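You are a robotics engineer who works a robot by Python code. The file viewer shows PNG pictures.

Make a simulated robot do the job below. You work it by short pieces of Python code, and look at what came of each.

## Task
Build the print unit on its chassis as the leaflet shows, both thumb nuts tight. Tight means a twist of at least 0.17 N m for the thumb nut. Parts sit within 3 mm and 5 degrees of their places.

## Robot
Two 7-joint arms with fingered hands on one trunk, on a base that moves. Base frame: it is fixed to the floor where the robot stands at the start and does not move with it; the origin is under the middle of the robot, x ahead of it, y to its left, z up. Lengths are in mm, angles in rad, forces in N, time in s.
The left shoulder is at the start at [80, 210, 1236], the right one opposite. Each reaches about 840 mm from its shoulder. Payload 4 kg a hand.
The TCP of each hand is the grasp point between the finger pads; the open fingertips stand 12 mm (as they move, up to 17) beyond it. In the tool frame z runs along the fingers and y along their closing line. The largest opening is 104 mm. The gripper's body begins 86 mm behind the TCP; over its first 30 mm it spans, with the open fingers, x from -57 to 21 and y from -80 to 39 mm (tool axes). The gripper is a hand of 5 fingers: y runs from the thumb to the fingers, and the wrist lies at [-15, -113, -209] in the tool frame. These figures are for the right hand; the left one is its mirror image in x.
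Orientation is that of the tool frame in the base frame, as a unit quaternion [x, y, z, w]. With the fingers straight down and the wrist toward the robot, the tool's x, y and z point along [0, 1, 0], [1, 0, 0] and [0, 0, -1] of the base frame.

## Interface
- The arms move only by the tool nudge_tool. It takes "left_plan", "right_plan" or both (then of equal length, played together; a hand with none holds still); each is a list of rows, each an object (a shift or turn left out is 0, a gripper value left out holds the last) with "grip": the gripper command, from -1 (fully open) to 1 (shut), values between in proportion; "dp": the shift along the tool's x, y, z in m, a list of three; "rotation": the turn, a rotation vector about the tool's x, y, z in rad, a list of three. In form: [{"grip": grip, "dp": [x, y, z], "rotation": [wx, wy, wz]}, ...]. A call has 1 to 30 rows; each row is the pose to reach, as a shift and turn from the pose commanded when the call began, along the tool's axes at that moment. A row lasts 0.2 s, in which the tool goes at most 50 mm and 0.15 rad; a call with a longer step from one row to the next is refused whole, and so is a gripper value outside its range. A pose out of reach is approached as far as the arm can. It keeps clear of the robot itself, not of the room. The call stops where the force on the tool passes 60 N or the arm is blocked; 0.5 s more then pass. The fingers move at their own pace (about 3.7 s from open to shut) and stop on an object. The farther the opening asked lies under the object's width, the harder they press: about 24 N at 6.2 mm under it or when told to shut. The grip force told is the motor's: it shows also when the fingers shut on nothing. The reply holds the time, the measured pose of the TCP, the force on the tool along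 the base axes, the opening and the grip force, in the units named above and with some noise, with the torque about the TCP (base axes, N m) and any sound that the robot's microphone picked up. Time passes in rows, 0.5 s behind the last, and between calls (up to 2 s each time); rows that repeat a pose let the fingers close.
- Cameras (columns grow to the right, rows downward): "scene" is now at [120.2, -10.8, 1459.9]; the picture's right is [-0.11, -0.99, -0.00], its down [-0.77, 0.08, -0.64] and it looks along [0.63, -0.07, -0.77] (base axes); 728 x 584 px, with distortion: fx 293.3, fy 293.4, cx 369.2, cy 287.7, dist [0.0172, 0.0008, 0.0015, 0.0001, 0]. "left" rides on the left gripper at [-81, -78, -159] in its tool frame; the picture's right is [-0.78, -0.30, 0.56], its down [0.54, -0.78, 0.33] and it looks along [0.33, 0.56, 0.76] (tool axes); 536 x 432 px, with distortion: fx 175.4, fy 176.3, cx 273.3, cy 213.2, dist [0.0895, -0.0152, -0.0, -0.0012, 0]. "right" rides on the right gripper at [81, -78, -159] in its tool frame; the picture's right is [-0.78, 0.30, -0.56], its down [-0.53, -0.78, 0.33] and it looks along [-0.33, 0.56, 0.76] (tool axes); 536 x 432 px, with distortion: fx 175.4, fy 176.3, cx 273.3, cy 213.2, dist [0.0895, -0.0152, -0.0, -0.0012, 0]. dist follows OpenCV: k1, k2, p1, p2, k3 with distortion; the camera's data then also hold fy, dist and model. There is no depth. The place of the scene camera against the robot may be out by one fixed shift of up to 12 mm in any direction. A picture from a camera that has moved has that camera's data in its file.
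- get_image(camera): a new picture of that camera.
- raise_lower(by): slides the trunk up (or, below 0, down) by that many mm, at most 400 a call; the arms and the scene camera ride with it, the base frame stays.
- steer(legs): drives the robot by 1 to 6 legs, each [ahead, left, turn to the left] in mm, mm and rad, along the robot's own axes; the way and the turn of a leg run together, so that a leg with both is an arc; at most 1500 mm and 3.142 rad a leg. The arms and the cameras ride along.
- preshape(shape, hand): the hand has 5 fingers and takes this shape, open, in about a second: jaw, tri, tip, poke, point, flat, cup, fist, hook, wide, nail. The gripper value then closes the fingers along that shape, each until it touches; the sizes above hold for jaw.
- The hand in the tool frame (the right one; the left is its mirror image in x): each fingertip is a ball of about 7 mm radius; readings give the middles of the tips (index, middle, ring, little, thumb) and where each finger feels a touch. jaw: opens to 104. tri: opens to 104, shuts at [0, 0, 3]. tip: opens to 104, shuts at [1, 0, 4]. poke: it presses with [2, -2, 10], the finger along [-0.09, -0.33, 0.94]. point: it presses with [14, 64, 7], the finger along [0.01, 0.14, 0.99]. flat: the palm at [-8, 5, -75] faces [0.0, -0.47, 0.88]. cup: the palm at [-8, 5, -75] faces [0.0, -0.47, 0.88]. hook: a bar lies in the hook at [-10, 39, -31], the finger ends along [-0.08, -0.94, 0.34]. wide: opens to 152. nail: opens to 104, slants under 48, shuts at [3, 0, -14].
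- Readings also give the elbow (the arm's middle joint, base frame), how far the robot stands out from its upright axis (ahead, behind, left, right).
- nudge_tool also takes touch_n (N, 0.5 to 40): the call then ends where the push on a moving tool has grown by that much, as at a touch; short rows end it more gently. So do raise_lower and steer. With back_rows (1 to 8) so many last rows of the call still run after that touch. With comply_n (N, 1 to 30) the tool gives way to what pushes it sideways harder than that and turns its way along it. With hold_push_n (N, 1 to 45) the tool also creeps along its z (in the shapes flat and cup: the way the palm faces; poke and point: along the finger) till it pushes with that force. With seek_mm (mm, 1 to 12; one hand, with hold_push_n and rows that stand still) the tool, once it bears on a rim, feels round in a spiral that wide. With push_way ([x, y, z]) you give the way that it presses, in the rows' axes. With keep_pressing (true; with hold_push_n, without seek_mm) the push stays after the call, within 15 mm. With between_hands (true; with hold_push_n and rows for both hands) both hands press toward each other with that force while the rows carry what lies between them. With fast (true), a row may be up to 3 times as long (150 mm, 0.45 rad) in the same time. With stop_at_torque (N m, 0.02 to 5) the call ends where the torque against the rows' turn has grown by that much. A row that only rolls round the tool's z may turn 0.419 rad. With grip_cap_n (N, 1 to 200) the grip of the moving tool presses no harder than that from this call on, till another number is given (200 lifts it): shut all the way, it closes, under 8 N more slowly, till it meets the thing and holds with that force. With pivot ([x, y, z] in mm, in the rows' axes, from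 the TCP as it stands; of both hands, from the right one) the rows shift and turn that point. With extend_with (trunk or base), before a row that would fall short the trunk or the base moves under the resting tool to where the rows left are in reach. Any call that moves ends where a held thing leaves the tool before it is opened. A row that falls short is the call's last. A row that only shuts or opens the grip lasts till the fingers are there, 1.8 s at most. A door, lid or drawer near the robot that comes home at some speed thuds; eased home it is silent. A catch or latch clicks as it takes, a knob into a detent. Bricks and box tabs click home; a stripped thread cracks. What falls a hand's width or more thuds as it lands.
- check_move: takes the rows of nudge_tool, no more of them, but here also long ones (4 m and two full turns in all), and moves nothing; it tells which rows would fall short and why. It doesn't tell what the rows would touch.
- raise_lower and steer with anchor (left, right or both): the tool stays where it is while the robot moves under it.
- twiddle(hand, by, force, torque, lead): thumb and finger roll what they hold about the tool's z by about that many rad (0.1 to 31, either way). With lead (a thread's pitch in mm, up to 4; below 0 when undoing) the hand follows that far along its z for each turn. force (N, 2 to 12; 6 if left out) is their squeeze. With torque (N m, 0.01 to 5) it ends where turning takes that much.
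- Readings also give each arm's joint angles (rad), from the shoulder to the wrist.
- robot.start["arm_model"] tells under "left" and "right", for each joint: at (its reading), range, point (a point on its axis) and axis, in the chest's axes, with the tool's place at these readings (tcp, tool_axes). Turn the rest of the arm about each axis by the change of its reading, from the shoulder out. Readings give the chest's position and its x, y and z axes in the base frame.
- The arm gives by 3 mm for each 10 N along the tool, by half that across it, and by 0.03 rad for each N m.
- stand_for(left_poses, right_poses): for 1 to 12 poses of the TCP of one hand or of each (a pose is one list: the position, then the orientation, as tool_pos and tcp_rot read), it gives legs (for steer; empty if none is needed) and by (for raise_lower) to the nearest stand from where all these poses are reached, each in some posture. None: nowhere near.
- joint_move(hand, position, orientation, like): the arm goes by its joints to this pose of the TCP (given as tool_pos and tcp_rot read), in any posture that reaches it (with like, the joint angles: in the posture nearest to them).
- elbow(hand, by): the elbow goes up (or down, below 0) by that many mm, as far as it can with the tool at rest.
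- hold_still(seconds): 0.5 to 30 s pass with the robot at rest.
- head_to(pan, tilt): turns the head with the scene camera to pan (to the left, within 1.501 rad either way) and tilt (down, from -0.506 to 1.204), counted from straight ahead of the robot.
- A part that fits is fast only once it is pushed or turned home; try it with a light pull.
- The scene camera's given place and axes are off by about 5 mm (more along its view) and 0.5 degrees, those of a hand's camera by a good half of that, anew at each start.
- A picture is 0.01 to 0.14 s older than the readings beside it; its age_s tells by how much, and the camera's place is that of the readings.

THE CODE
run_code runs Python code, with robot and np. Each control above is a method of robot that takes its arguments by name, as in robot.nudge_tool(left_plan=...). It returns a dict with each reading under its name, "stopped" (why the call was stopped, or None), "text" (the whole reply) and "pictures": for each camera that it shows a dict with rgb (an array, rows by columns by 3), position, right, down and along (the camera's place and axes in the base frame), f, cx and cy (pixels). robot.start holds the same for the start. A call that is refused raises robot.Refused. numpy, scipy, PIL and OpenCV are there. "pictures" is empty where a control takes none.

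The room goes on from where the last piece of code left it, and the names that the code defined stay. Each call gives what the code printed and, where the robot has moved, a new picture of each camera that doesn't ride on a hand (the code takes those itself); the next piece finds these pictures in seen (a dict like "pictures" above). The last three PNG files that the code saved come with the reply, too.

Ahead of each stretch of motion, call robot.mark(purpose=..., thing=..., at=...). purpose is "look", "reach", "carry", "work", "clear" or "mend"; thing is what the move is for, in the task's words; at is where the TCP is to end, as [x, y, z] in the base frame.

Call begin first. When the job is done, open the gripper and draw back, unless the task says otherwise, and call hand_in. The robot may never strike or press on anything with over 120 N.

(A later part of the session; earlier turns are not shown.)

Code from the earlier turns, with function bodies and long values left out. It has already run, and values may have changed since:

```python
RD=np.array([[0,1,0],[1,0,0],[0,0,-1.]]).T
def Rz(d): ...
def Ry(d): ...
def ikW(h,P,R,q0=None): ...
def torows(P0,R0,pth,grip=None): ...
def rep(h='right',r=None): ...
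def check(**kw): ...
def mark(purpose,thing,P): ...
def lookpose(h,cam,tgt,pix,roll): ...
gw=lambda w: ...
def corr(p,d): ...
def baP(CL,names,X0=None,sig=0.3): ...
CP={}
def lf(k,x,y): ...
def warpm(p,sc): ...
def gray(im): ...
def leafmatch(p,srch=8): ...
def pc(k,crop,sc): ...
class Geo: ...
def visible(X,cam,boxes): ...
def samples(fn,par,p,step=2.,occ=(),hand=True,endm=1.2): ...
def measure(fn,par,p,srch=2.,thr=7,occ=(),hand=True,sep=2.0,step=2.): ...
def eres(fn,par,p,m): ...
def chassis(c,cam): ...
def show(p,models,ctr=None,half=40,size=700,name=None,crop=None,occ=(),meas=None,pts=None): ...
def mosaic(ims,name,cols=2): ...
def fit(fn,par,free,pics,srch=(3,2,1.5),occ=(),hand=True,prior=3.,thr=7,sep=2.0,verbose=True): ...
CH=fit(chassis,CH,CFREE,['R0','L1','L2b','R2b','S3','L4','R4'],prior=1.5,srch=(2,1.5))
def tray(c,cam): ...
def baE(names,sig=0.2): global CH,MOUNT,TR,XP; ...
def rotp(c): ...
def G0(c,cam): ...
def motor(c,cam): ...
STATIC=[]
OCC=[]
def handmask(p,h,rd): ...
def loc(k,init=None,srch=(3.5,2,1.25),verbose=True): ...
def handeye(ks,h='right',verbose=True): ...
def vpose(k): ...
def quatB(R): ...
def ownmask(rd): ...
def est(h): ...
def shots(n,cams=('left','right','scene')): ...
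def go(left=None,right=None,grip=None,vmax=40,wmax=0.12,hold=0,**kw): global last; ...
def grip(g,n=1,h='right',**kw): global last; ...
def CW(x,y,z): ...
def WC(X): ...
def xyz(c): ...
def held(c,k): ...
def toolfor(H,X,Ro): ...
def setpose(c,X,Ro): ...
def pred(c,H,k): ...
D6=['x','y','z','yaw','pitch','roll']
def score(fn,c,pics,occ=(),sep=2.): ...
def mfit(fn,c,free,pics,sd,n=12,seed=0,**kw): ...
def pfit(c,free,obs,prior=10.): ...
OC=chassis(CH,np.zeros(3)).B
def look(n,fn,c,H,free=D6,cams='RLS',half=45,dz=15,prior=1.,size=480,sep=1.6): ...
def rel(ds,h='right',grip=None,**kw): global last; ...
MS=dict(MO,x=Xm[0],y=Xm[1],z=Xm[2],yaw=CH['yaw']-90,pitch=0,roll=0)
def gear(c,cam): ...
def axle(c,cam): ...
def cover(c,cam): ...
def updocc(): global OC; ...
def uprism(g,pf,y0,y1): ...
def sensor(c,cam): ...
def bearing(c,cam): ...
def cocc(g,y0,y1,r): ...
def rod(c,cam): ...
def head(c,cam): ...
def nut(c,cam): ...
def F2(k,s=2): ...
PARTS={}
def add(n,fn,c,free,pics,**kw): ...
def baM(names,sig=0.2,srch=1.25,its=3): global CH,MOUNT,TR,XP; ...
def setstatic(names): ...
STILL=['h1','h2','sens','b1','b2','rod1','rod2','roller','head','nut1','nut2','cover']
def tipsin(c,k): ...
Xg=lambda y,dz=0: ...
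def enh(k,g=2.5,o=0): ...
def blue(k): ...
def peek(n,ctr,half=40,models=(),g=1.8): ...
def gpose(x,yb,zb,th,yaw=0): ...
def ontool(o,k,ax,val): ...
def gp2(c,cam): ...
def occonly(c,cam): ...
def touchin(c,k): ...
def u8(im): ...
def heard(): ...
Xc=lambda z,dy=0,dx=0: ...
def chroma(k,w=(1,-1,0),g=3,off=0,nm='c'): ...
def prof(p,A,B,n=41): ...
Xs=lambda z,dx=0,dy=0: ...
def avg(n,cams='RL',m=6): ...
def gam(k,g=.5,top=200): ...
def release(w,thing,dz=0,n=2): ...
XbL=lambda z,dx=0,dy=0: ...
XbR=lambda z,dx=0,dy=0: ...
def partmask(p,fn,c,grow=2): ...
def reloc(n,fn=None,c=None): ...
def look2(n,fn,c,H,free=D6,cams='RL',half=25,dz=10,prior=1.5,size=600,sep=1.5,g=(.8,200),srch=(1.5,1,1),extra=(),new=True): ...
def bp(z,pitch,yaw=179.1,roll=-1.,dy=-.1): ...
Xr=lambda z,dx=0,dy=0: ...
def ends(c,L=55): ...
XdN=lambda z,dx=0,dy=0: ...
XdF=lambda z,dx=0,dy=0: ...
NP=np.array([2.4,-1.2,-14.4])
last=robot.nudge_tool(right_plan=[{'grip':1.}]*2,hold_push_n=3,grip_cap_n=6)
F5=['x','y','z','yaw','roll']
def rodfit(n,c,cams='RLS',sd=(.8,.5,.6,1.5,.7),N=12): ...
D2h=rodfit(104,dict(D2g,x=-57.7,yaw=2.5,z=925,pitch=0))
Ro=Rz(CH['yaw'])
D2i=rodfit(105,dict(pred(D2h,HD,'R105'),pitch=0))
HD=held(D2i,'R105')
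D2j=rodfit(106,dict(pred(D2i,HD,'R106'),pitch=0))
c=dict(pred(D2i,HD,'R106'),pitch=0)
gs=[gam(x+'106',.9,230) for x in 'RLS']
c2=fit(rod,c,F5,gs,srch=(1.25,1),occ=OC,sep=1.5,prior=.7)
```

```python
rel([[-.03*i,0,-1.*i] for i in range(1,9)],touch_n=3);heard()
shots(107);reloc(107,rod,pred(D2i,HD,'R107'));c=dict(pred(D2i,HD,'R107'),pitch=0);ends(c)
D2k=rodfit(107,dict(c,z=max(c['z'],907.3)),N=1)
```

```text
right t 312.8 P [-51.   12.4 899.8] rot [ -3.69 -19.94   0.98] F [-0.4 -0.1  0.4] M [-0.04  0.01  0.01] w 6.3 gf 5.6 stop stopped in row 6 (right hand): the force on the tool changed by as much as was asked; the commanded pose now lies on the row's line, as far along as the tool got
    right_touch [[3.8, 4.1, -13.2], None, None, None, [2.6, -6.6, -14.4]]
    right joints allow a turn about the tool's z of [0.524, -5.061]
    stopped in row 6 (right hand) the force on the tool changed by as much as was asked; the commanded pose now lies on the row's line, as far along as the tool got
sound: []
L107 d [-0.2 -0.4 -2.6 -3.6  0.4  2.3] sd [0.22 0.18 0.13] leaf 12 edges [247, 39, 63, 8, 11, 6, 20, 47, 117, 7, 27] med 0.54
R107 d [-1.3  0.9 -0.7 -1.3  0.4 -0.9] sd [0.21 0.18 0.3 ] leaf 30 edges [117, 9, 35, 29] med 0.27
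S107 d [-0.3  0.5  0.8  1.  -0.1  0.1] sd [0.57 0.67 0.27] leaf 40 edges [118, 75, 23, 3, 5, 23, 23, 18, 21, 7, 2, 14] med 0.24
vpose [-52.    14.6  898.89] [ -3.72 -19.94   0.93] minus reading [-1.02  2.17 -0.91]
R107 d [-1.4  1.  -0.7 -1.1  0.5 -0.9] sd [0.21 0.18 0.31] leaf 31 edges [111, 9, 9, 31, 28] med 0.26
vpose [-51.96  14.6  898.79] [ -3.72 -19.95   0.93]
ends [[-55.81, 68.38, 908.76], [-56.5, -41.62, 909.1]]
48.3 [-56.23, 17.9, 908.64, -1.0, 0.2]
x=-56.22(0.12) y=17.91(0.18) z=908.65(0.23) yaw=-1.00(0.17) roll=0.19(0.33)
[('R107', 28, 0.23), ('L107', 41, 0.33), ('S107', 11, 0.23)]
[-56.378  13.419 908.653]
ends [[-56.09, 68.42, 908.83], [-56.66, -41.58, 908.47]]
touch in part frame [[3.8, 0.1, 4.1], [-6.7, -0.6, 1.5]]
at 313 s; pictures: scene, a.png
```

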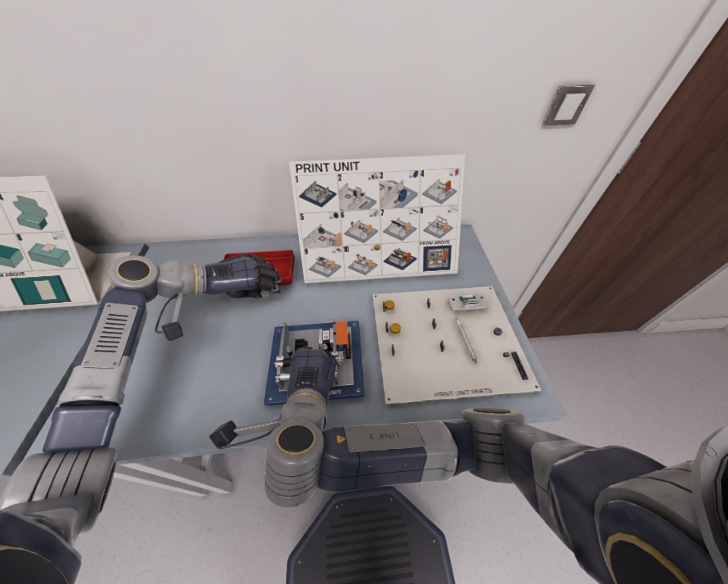

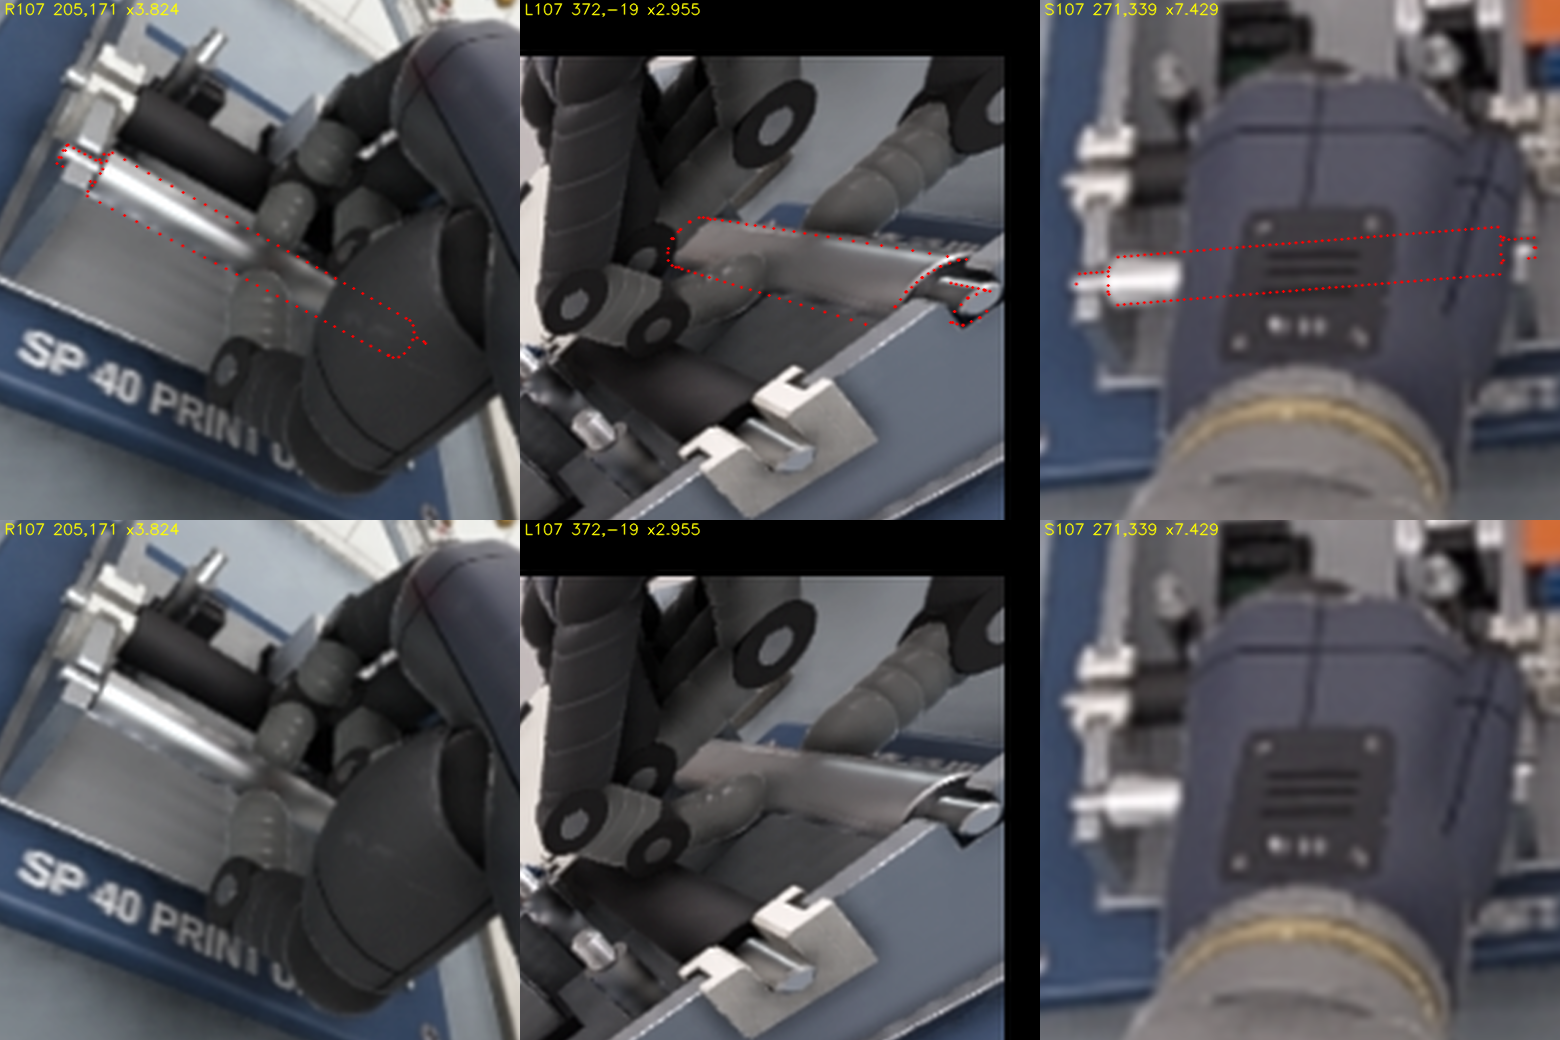

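```python
mark('work','steel rod',est('right')[0]+[0,0,-1.5])
rel([[0,0,-.7*i] for i in range(1,10)],touch_n=9,grip_cap_n=10,grip=1);heard()
shots(108);reloc(108,rod,D2k)
D2l=rodfit(108,dict(D2k,z=907.5,roll=0),N=4,sd=(.2,.3,.7,.1,.3))
```

```text
right t 315.0 P [-50.3  12.1 899.6] rot [ -3.87 -20.18   1.07] F [-1.3 -1.   2.1] M [ 0.03 -0.06 -0.02] w 6.0 gf 10.3 stop stopped in row 9 (right hand): the force on the tool changed by as much as was asked; the commanded pose now lies on the row's line, as far along as the tool got
    right_touch [[4.8, 3.8, -12.6], None, None, None, [2.8, -6.7, -13.6]]
    right joints allow a turn about the tool's z of [0.524, -5.061]
    stopped in row 9 (right hand) the force on the tool changed by as much as was asked; the commanded pose now lies on the row's line, as far along as the tool got
sound: []
L108 d [-0.1 -0.6 -2.3 -4.   0.3  2.6] sd [0.22 0.18 0.13] leaf 12 edges [256, 40, 64, 8, 11, 7, 19, 47, 114, 5, 19] med 0.59
R108 d [-2.1  0.6 -0.1 -0.7  3.7 -0.1] sd [0.21 0.16 0.31] leaf 30 edges [117, 9, 34, 26] med 0.31
S108 d [-0.2  0.5  0.8  1.  -0.1  0.2] sd [0.57 0.68 0.26] leaf 40 edges [119, 76, 23, 3, 4, 23, 23, 18, 21, 7, 3, 13] med 0.24
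vpose [-51.88  14.36 898.09] [ -3.79 -20.16   0.99] minus reading [-1.54  2.22 -1.51]
R108 d [-2.2  0.5 -0.  -0.8  3.9 -0.1] sd [0.22 0.18 0.31] leaf 31 edges [109, 9, 6, 29, 22] med 0.27
vpose [-51.72  14.4  898.05] [ -3.81 -20.16   0.97]
42.4 [-56.09, 18.25, 908.01, -0.58, -0.65]
42.1 [-56.08, 18.44, 908.01, -0.52, -0.74]
42.1 [-56.09, 18.52, 907.97, -0.55, -0.66]
x=-56.06(0.12) y=18.31(0.16) z=908.05(0.24) yaw=-0.48(0.17) roll=-0.81(0.33)
[('R108', 30, 0.18), ('L108', 32, 0.31), ('S108', 10, 0.14)]
[-56.225  13.827 908.053]
ends [[-56.43, 68.82, 907.27], [-56.02, -41.17, 908.83]]
touch in part frame [[3.8, 0.4, 3.3], [-6.4, -0.9, 0.6]]
at 315 s; pictures: scene, a.png
```

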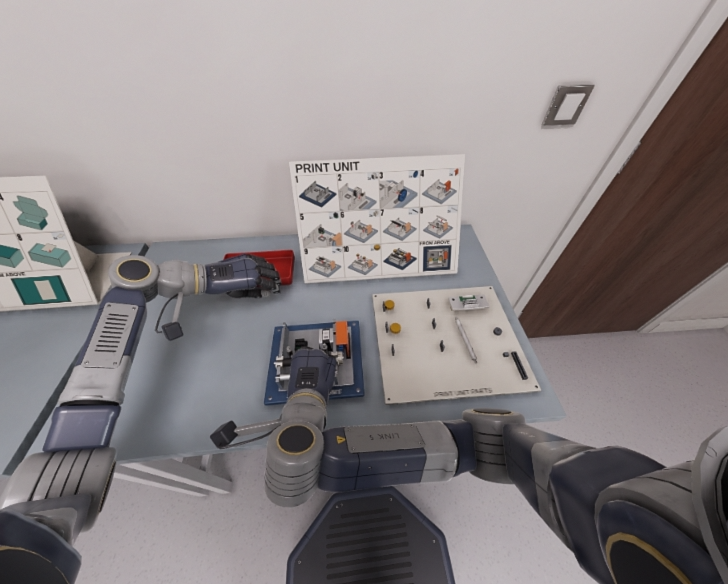

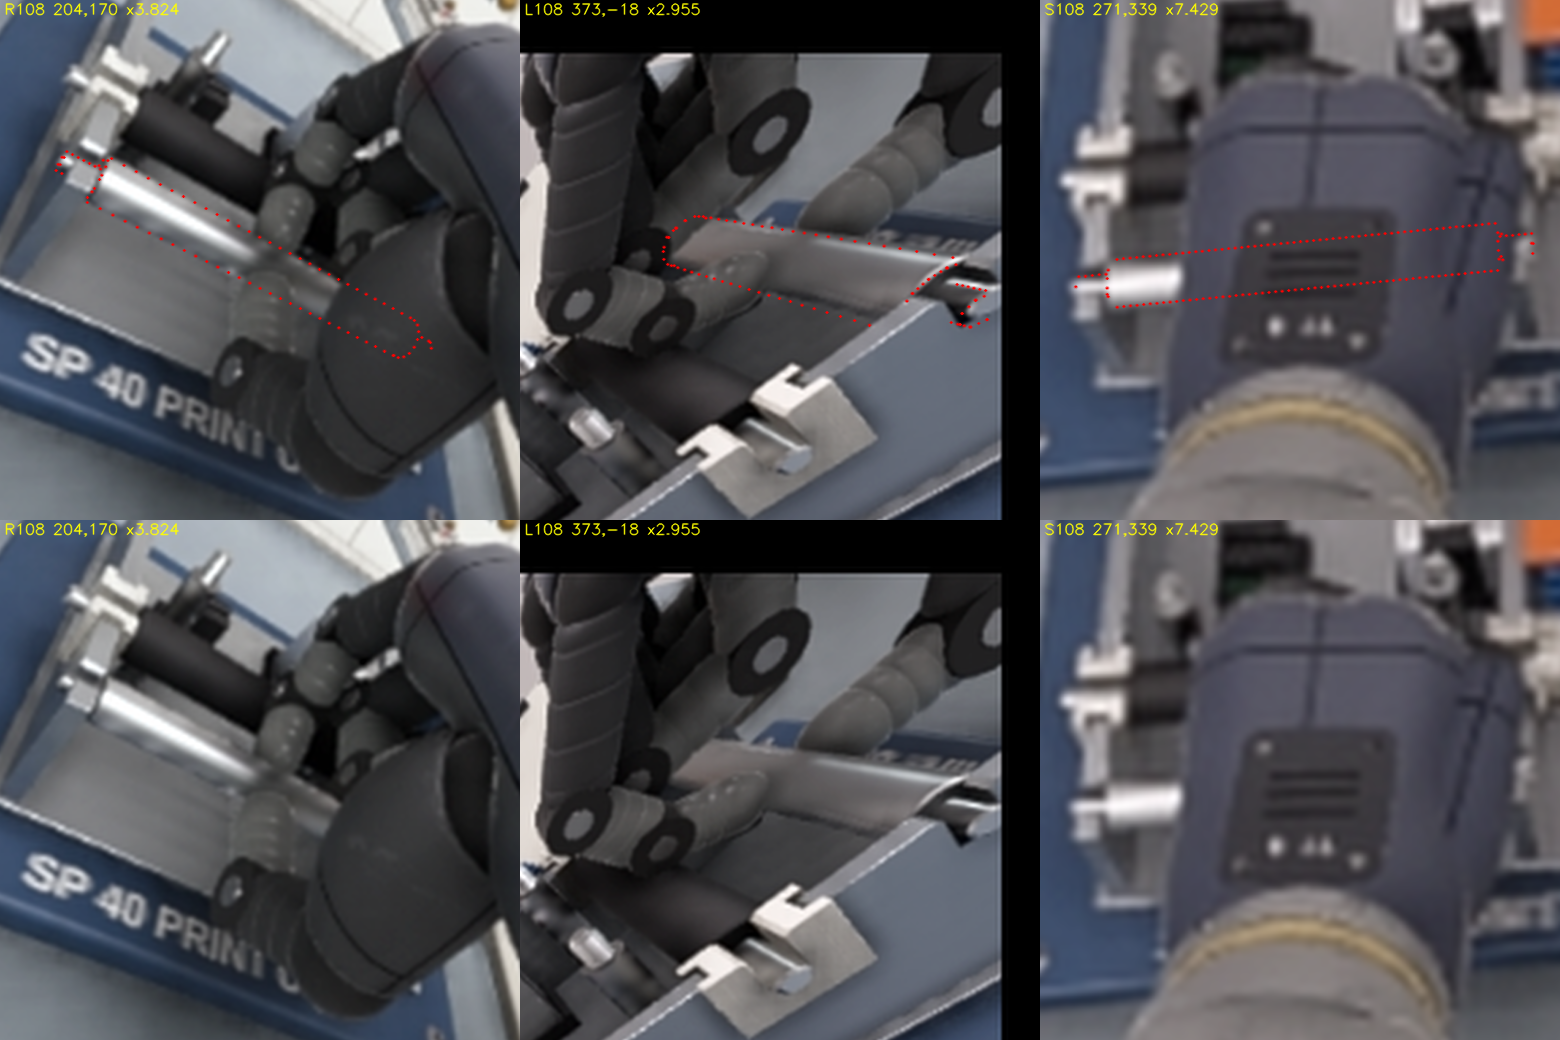

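```python
D1=dict(PARTS['rod1'][1],**{k:D2l[k] for k in('l','r','r2','L1','L2')})
D1=fit(rod,D1,['x','y','z','yaw'],['S108','R69','R70','R39','R102'],srch=(2,1.5,1),occ=[],prior=1.)
for a in(180,0):
    Rr=Rz(D1['yaw']+a)@RD;Pg=np.array([D1['x'],D1['y'],865.2+7.5+4])-Rr@NP;print(a,ikW('right',Pg,Rr))
Rr=Rz(D1['yaw']+180)@RD;Pg=np.array([D1['x'],D1['y'],865.2+7.5+4])-Rr@NP
P0,R0=est('right')
wps=[(P0+[-6,0,22],R0),(P0+[-10,-40,55],Rz(8)@R0),(Pg+[-15,40,75],Rz(-10)@Rr),(Pg+[0,0,22],Rr)]
check(right=wps+[(Pg,Rr)])
print(PARTS['head'][1])
```

```text
x=9.04(0.09) y=-331.53(0.07) z=870.50(0.21) yaw=-86.20(0.06)
[('S108', 43, 0.3), ('R69', 62, 0.22), ('R70', 59, 0.12), ('R39', 68, 0.22), ('R102', 33, 0.21)]
180 (array([ 1.141,  1.004, -1.477,  1.333,  1.646, -1.456, -1.5  ]), np.float64(0.01), np.float64(0.55), 'elbow', array([-258., -516., 1075.]), 'wrist', array([  34., -442., 1072.]))
0 (array([-1.126,  0.788,  1.504,  1.658, -1.355, -1.363,  1.086]), np.float64(0.01), np.float64(0.64), 'elbow', array([-277.,  -79., 1025.]), 'wrist', array([ -16., -221., 1072.]))
every row is in reach
right fingertips at the last pose, as now bent (base frame): [[574.0, -183.0, 875.0], [585.0, -197.0, 919.0], [600.0, -203.0, 927.0], [611.0, -208.0, 932.0], [571.0, -203.0, 877.0]]
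{'x': np.float64(118.54767484698935), 'y': np.float64(-369.74753654598163), 'z': np.float64(878.3292140104876), 'yaw': np.float64(-0.8290805560652128), 'l': np.float64(92.2190262156135), 'x0': np.float64(-31.222977566107264), 'x1': np.float64(8.531353106485392), 't': 3, 'hs': np.float64(72.15886259373698), 'hr': np.float64(3.393743152547707), 'g0': np.float64(-8.519150825493428), 'gl': np.float64(40.144245717000494), 'f0': -30, 'f1': -10, 'fl': 36, 'fh': 10}
at 315 s; pictures: scene
```

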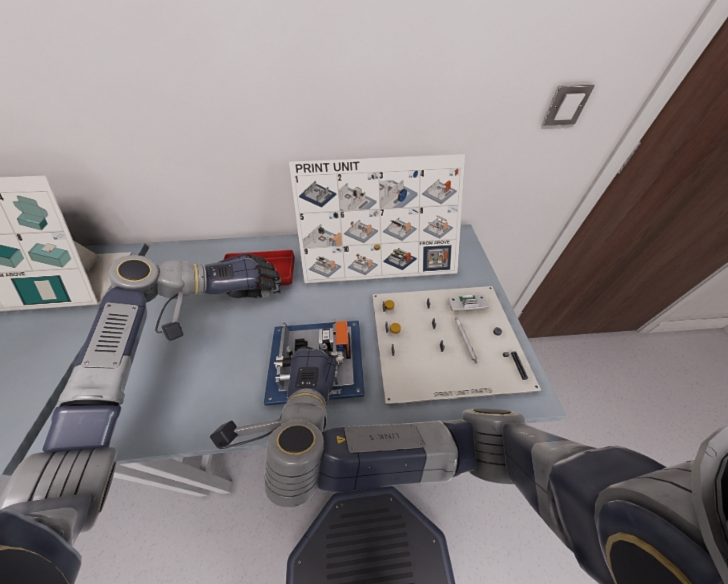

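```python
STILL.remove('rod1');setstatic(STILL)
release(18,'steel rod',dz=2.)
P0,R0=est('right')
mark('reach','steel rod',Pg-[0,0,4])
rel([[-1.5,0,5],[-4,0,14]])
wps=[(P0+[-6,0,24],R0),(P0+[-10,-40,55],Rz(8)@R0),(Pg+[-15,40,75],Rz(-10)@Rr),(Pg+[0,0,20],Rr)]
go(right=wps,vmax=24,wmax=.13,grip=gw(24),hold=1)
assert last['stopped'] is None
shots(109);reloc(109)
D1b=fit(rod,D1,['x','y','yaw'],['R109','S108','R69','R70'],srch=(2,1.5,1),occ=[],prior=1.)
D2m=rodfit(109,dict(D2l,z=907.3,roll=0),cams='RLS',N=6,sd=(.2,.3,.7,.1,.3))
```

```text
right t 316.1 P [-52.1  13.5 899.3] rot [ -3.69 -19.94   0.98] F [0.1 0.1 0.2] M [-0.02  0.   -0.01] w 17.9 gf 0.0 stop None
    right_mean force [-0.3, 0.02, 0.15]
    right joints allow a turn about the tool's z of [0.524, -5.061]
right t 317.0 P [-54.2  12.1 914.6] rot [ -3.69 -19.94   0.98] F [ 0.1  0.3 -0.3] M [ 0.01  0.   -0.01] w 17.8 gf 0.1 stop None
    right joints allow a turn about the tool's z of [0.524, -5.061]
right t 321.7 P [  16.1 -333.2  881.7] rot [94.29  0.19  0.31] F [-0.  -1.3  1.2] M [-0.02 -0.02  0.02] w 23.7 gf 0.1 stop None
    right joints allow a turn about the tool's z of [0.873, -1.92]
L109 d [-0.2 -0.5 -1.3 -1.3  1.   0.7] sd [0.21 0.1  0.13] leaf 12 edges [299, 57, 66, 8, 11, 9, 20, 47, 113, 22, 40] med 0.6
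R109 d [-1.   1.2 -0.1  1.4  0.8  1.9] sd [0.15 0.16 0.07] leaf 9 edges [98, 49, 96, 8, 78, 13, 5, 18] med 0.42
S109 d [-0.2  1.2  0.7  1.9 -0.   0.2] sd [0.57 0.81 0.28] leaf 40 edges [152, 65, 29, 3, 5, 2, 23, 18, 20, 8, 7, 50] med 0.32
vpose [  14.21 -333.11  879.67] [94.17  0.32  0.39] minus reading [-1.89  0.05 -2.03]
R109 d [-1.   1.2 -0.1  1.3  0.9  1.9] sd [0.16 0.17 0.07] leaf 9 edges [95, 49, 93, 7, 77, 13, 5, 16] med 0.42
vpose [  14.21 -333.11  879.66] [94.17  0.31  0.39]
x=9.08(0.11) y=-331.56(0.05) yaw=-86.18(0.08)
[('R109', 38, 0.41), ('S108', 43, 0.27), ('R69', 62, 0.26), ('R70', 60, 0.08)]
74.9 [-57.1, 18.09, 906.52, -0.81, -0.05]
74.0 [-57.08, 18.13, 906.52, -0.81, -0.03]
73.8 [-57.09, 18.12, 906.53, -0.8, -0.07]
x=-57.11(0.08) y=18.08(0.25) z=906.46(0.15) yaw=-0.83(0.08) roll=-0.02(0.16)
[('R109', 34, 0.21), ('L109', 53, 0.26), ('S109', 44, 0.43)]
[-57.268  13.58  906.464]
ends [[-57.14, 68.58, 906.45], [-57.39, -41.42, 906.48]]
at 322 s; pictures: scene, a.png
```

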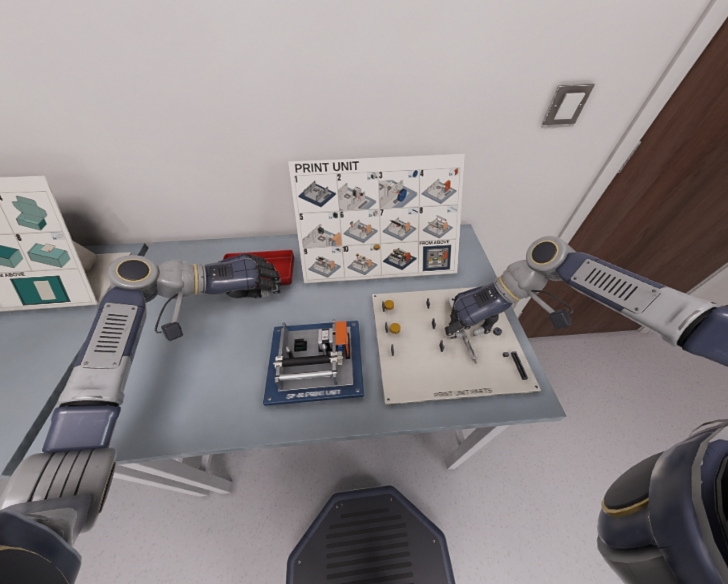

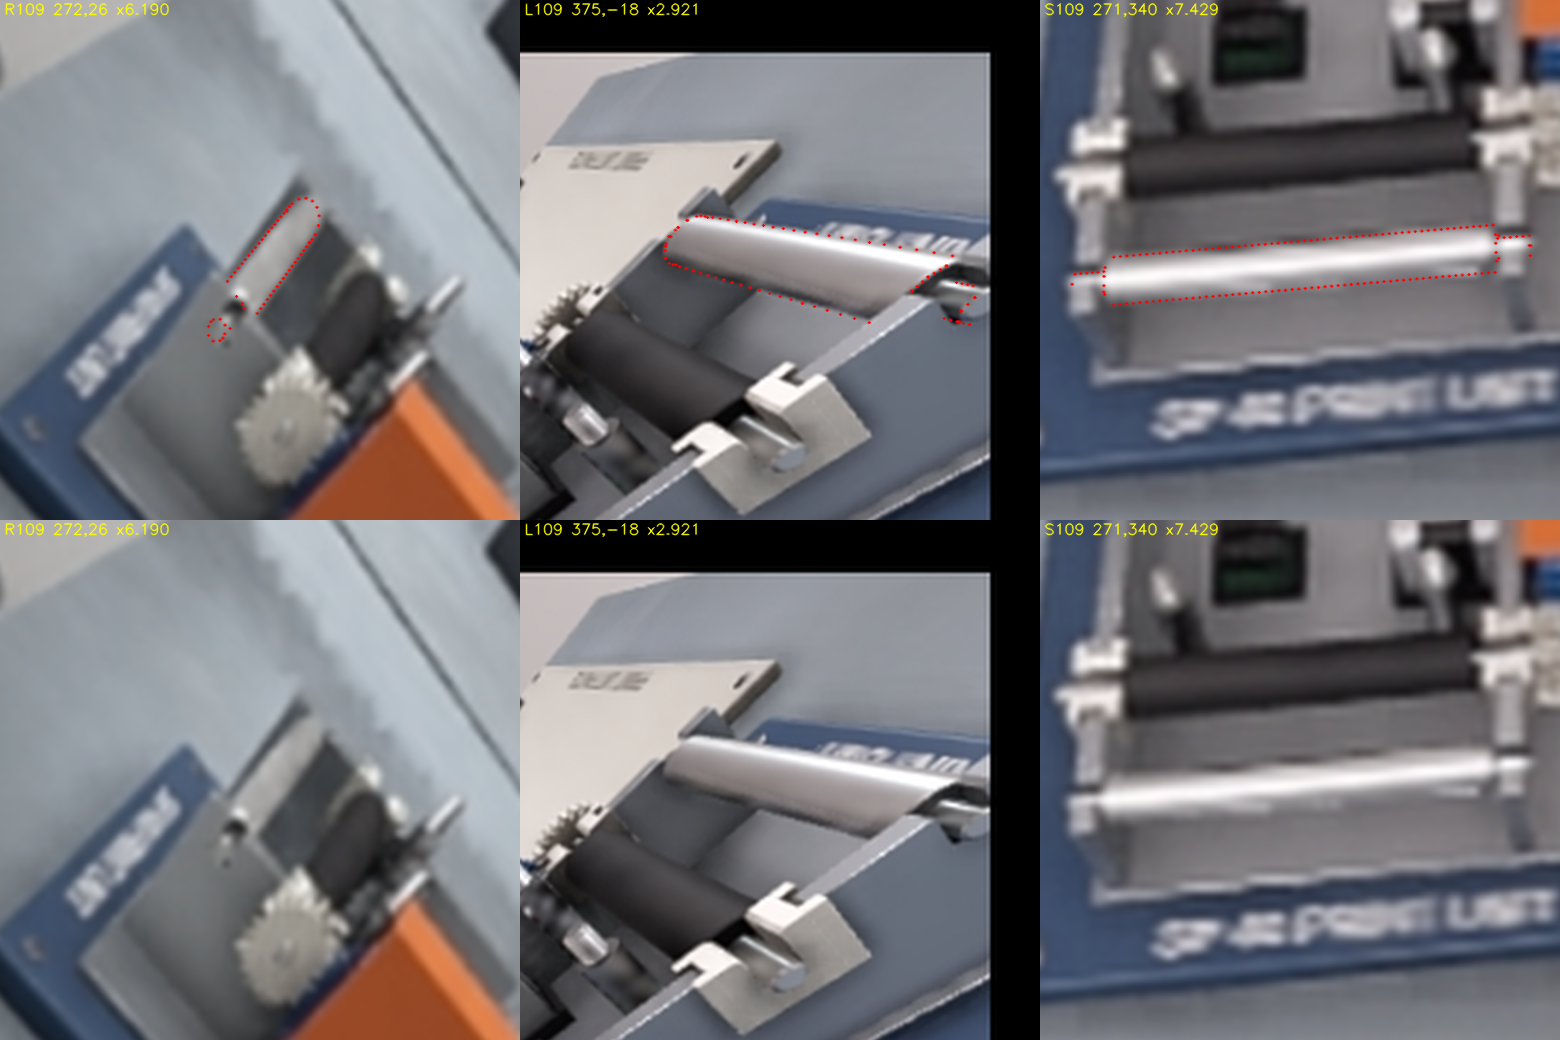

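```python
PARTS['rod2']=(rod,D2m,D6)
def setstatic(names):
    loose=lambda m:m[:2] in('ro','b1','b2')
    STATIC[:]=[(motor,MS)]+[PARTS[m][:2] for m in names if not loose(m)];OCC[:]=[PARTS[m][:2] for m in names if loose(m)];updocc()
if 'rod2' not in STILL: STILL.append('rod2')
setstatic(STILL);print(STILL)
for k in('L109','S109'): loc(k);CP[k]['mask']=CP[k]['hm']
reloc(109)
def occwo(name): return sum([fn(c,np.array([0,0,2000.])).B for fn,c in [(chassis,CH),(motor,MS)]+[PARTS[m][:2] for m in STILL if m!=name]],[])
for nm,fr in(('b2',D6),('b1',D6),('roller',F5),('rod2',F5)):
    c=fit(PARTS[nm][0],PARTS[nm][1],fr,[gam(k,.9,230) for k in('L109','R109','S109')],srch=(2,1.25,1),occ=occwo(nm),prior=1.,sep=1.5);print(nm,WC(xyz(c)));PARTS[nm]=(PARTS[nm][0],c,fr)
setstatic(STILL)
mosaic([show(gam('L109',.9,230),[PARTS[m][:2] for m in('b1','b2','roller','rod2')]+[(chassis,CH)],crop=(330,0,536,206),size=800,occ=occwo('')),show('R109',[(rod,D1b)],xyz(D1b),65,800)],'a.png',2)
```

```text
['h1', 'h2', 'head', 'nut1', 'nut2', 'cover', 'b2', 'b1', 'roller', 'rod2']
L109 d [-0.1  0.2 -0.7  0.5  1.3  0.1] sd [0.2  0.1  0.14] leaf 12 edges [285, 57, 66, 8, 11, 9, 20, 46] med 0.4
S109 d [-0.6 -0.   0.9  0.5  0.4  0.5] sd [0.6  0.62 0.26] leaf 40 edges [152, 65, 29, 3, 5, 2, 23, 18, 20] med 0.29
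R109 d [-0.9  1.2 -0.1  1.4  0.7  2.3] sd [0.16 0.17 0.07] leaf 9 edges [91, 49, 92, 7, 77] med 0.39
vpose [  14.24 -333.1   879.7 ] [94.16  0.34  0.39]
x=-25.24(0.09) y=73.69(0.20) z=895.48(0.17) yaw=-0.71(0.39) pitch=0.03(0.27) roll=-0.48(0.34)
[('L109', 112, 0.13), ('R109', 16, 0.13), ('S109', 17, 0.18)]
b2 [-26.078  69.573 895.481]
x=-26.42(0.31) y=-36.81(0.38) z=895.21(0.20) yaw=179.11(0.81) pitch=0.31(0.92) roll=0.62(1.00)
[('L109', 27, 0.2), ('R109', 9, 0.19), ('S109', 18, 0.12)]
b1 [-25.918 -40.935 895.214]
x=-25.47(0.09) y=19.34(0.25) z=907.38(0.17) yaw=-0.47(0.17) roll=0.30(0.22)
[('L109', 41, 0.13), ('R109', 19, 0.14), ('S109', 45, 0.11)]
roller [-25.651  15.223 907.377]
x=-56.80(0.08) y=18.31(0.28) z=906.35(0.15) yaw=-0.78(0.11) roll=0.04(0.20)
[('L109', 48, 0.19), ('R109', 33, 0.17), ('S109', 42, 0.35)]
rod2 [-56.96   13.813 906.354]
at 322 s; pictures: a.png
```

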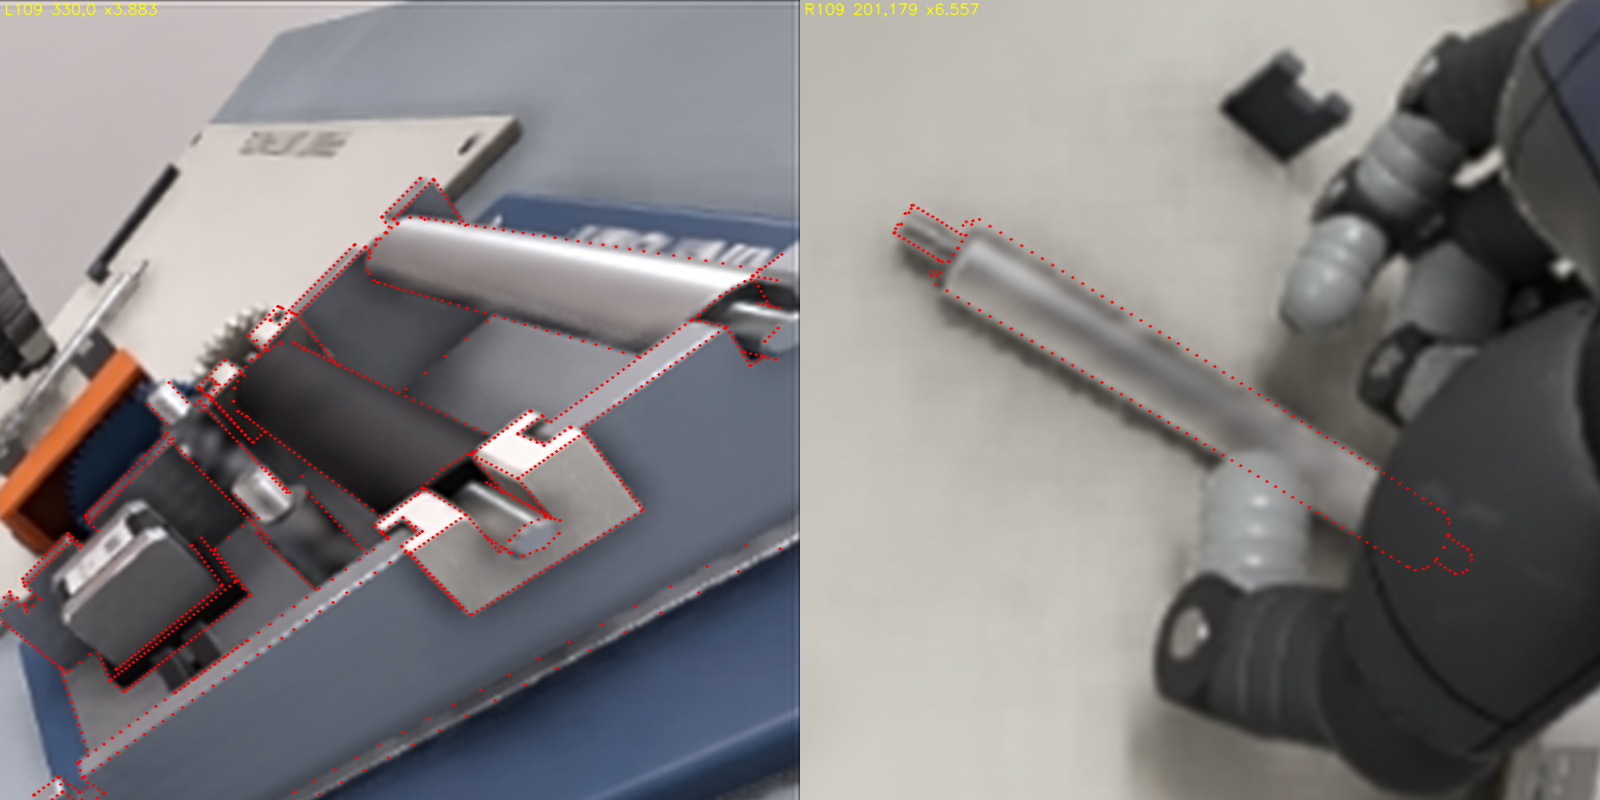

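```python
D1b=dict(D1b,yaw=D1b['yaw']+180)
Rr=Rz(D1b['yaw'])@Ry(-3)@RD;Pg=np.array([D1b['x'],D1b['y'],864.8+7.5+4])-Rr@(NP+[.7,0,0])
go(right=[(Pg+[0,0,10],Rr),(Pg,Rr)],vmax=5,wmax=.04,hold=1)
assert last['stopped'] is None
shots(110);tipsin(D1b,'R110');P,R=est('right');d=Pg-P;print(d);assert np.abs(d).max()<3.5
rows=torows(P,R,[(P+[d[0],d[1],0],R)]*3,None)
last=robot.nudge_tool(right_plan=rows,hold_push_n=3);rep()
last=robot.nudge_tool(right_plan=[{'grip':1.}]*2,hold_push_n=3,grip_cap_n=6);rep();print(last['right_fingertips'])
assert last['right_width']>2
mark('carry','steel rod',XdF(896))
rel([[0,0,8],[0,0,16],[0,0,16]]);print(last['right_fingertips'])
shots(111);reloc(111);P,R=est('right')
X=P+R@[3.2,-1.,-11.5]
D1c=rodfit(111,dict(D1b,x=X[0],y=X[1],z=X[2],roll=0))
```

```text
right t 322.9 P [  12.9 -328.1  865.2] rot [93.7   0.18  3.01] F [0.4 0.6 0.3] M [0.03 0.05 0.01] w 23.7 gf 0.1 stop None
    right joints allow a turn about the tool's z of [0.873, -1.92]
L110 d [-0.2  0.1 -0.8  0.3  1.4  0.2] sd [0.21 0.1  0.14] leaf 12 edges [291, 54, 66, 8, 10, 9, 20, 47] med 0.4
R110 d [-0.2  0.5 -0.8 -1.   0.3  0.9] sd [0.15 0.16 0.07] leaf 9 edges [84, 42, 100, 11, 78] med 0.46
S110 d [-0.5  0.1  0.8  0.5  0.4  0.4] sd [0.59 0.63 0.26] leaf 40 edges [153, 66, 28, 3, 4, 4, 23, 18, 20] med 0.27
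vpose [  12.82 -328.77  863.97] [93.62  0.28  3.04] minus reading [-0.09 -0.71 -1.23]
tips in part frame [[20.8, -0.6, 8.3], [-18.1, -1.1, 7.5]]
[-0.776 -0.642 -1.984]
right t 323.9 P [  11.5 -329.8  861.8] rot [93.7   0.04  2.92] F [-0.6  0.4  1.3] M [-0.06  0.02  0.01] w 23.8 gf 0.1 stop None
    right_mean force [-0.02, -0.32, 0.79]
    right_touch [None, None, None, None, [-0.2, -21.3, -7.2]]
    right joints allow a turn about the tool's z of [0.873, -1.92]
right t 325.8 P [  12.5 -327.8  860.5] rot [93.7   0.18  3.01] F [-0.1 -0.6  2.6] M [-0.    0.04  0.  ] w 6.7 gf 6.0 stop None
    right_mean force [0.21, -0.73, 2.56]
    right_touch [[3.7, 4.3, -13.1], None, None, None, [1.4, -7.9, -12.8]]
    right joints allow a turn about the tool's z of [0.873, -1.92]
[[4.1, 9.5, -13.9], [-8.1, -3.4, -54.5], [-24.9, -6.8, -63.2], [-35.4, -7.7, -68.8], [1.4, -13.1, -15.9]]
right t 326.6 P [  12.8 -328.5  875.9] rot [93.7   0.06  3.03] F [-0.6 -0.3 -0.1] M [-0.03  0.01  0.05] w 6.2 gf 6.0 stop None
    right_touch [[2.7, 4.3, -13.0], None, None, None, [2.5, -6.6, -14.3]]
    right joints allow a turn about the tool's z of [0.873, -1.92]
[[4.1, 9.5, -13.9], [-8.4, -2.6, -58.9], [-24.9, -4.7, -65.1], [-37.1, -6.1, -70.5], [2.7, -13.3, -15.0]]
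L111 d [-0.2  0.1 -0.5  0.4  1.5  0.1] sd [0.2  0.1  0.13] leaf 12 edges [283, 54, 66, 8, 11, 9, 19, 45] med 0.39
R111 d [-1.7  0.6  1.4 -1.6  0.4  2.2] sd [0.16 0.18 0.07] leaf 9 edges [86, 43, 106, 6, 74] med 0.42
S111 d [-0.6 -0.   0.9  0.5  0.5  0.5] sd [0.61 0.62 0.26] leaf 40 edges [150, 66, 29, 3, 4, 4, 22, 18, 20] med 0.26
vpose [  11.64 -329.5   873.93] [93.65  0.15  2.96] minus reading [-1.13 -0.97 -1.97]
R111 d [-1.7  0.6  1.4 -1.5  0.4  2.2] sd [0.16 0.18 0.07] leaf 9 edges [85, 43, 101, 5, 74] med 0.43
vpose [  11.62 -329.5   873.92] [93.65  0.15  2.97]
56.7 [9.6, -331.2, 884.39, 94.44, -0.75]
56.7 [9.61, -331.17, 884.4, 94.49, -0.76]
56.7 [9.6, -331.2, 884.43, 94.45, -0.76]
x=9.70(0.16) y=-331.18(0.22) z=884.39(0.24) yaw=94.45(0.34) roll=-0.75(0.34)
[('R111', 33, 0.11), ('L111', 29, 0.18), ('S111', 20, 0.14)]
[  13.783 -334.835  884.386]
ends [[-40.99, -339.77, 883.67], [68.56, -329.9, 885.11]]
touch in part frame [[5.2, 0.6, 2.7], [-5.8, 0.5, 3.5]]
at 327 s; pictures: scene, a.png
```

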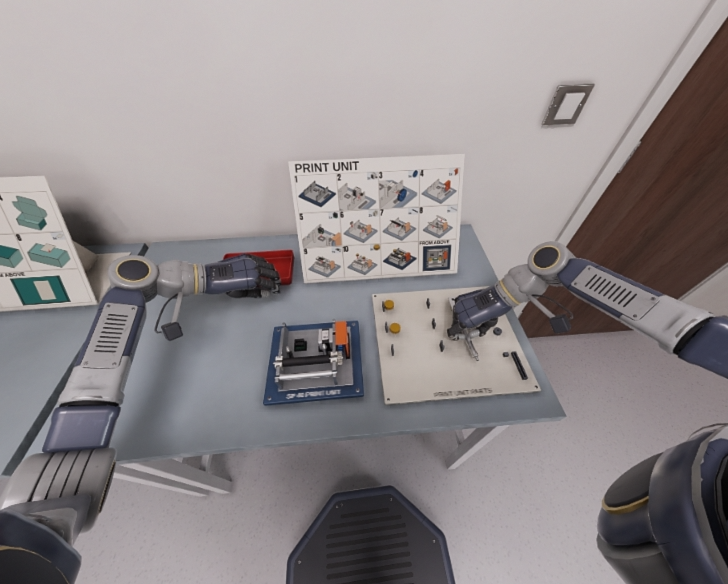

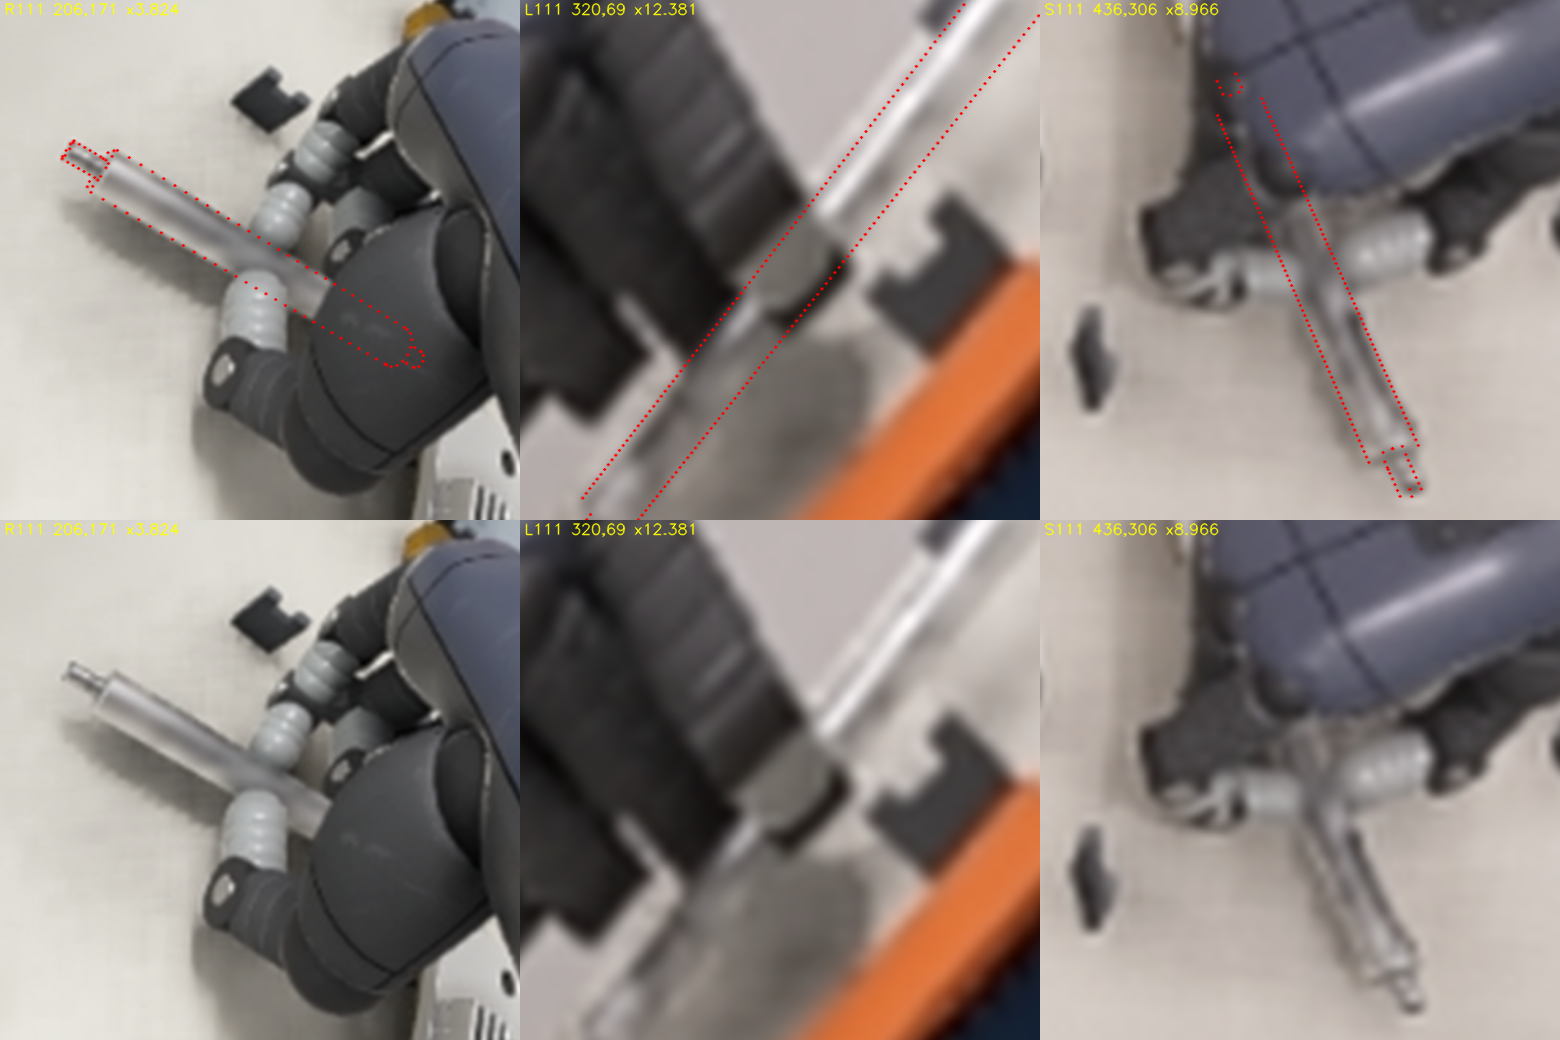

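```python
HD=held(dict(D1c,pitch=0),'R111');Ro=Rz(CH['yaw'])
P0,R0=est('right')
wps=[(P0+[0,5,20],R0),toolfor(HD,CW(45,-150,948),Rz(15)),toolfor(HD,CW(60,5,950),Ro),toolfor(HD,XdF(935,1),Ro),toolfor(HD,XdF(924),Ro)]
check(right=wps+[toolfor(HD,XdF(907),Ro)])
mark('carry','steel rod',toolfor(HD,XdF(907.),Ro)[0])
go(right=wps,vmax=18,wmax=.11,hold=1)
assert last['stopped'] is None
shots(112);reloc(112,rod,pred(D1c,HD,'R112'))
D1d=rodfit(112,dict(pred(D1c,HD,'R112'),pitch=0),cams='RL',sd=(.8,.5,.6,3,1.5),N=20)
```

```text
every row is in reach
right fingertips at the last pose, as now bent (base frame): [[747.0, 115.0, 909.0], [730.0, 109.0, 953.0], [720.0, 94.0, 959.0], [715.0, 83.0, 965.0], [726.0, 122.0, 909.0]]
right t 332.8 P [ 56.6  15.9 912.9] rot [-1.09 -3.1   0.61] F [0.1 0.1 0.7] M [ 0.   -0.01  0.  ] w 6.5 gf 5.9 stop None
    right_touch [[3.6, 5.1, -12.0], None, None, None, [2.8, -6.8, -13.6]]
    right joints allow a turn about the tool's z of [1.92, -3.142]
L112 d [ 0.4 -0.6  0.2 -1.3  0.7  0.5] sd [0.22 0.12 0.14] leaf 10 edges [250, 27, 35, 1, 6, 15] med 0.38
R112 d [-0.3 -0.5  1.1  0.1  0.4 -1.9] sd [0.1  0.11 0.06] leaf 25 edges [319, 5, 3, 11, 49] med 0.39
S112 d [-0.3 -0.1  0.9  0.3  0.1  0.2] sd [0.62 0.77 0.33] leaf 40 edges [59, 23] med 0.22
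vpose [ 56.27  17.97 912.9 ] [-1.13 -3.1   0.63] minus reading [-0.34  2.04 -0.  ]
R112 d [-0.2 -0.6  1.1 -0.   0.4 -1.8] sd [0.1  0.11 0.06] leaf 25 edges [349, 5, 31, 11, 44] med 0.34
vpose [ 56.29  17.96 912.92] [-1.14 -3.09  0.63]
41.3 [54.83, 19.78, 924.12, 0.44, 1.31]
40.3 [54.84, 19.63, 924.07, 0.41, 1.23]
40.3 [54.89, 19.59, 924.0, 0.31, 1.15]
x=54.82(0.25) y=19.78(0.20) z=924.12(0.31) yaw=0.46(0.29) roll=1.35(0.32)
[('R112', 28, 0.2), ('L112', 38, 0.15)]
[ 54.634  16.641 924.122]
ends [[53.53, 71.61, 925.42], [55.74, -38.33, 922.83]]
touch in part frame [[6.0, 1.5, 1.1], [-6.0, 1.1, 2.0]]
at 333 s; pictures: scene, a.png
```

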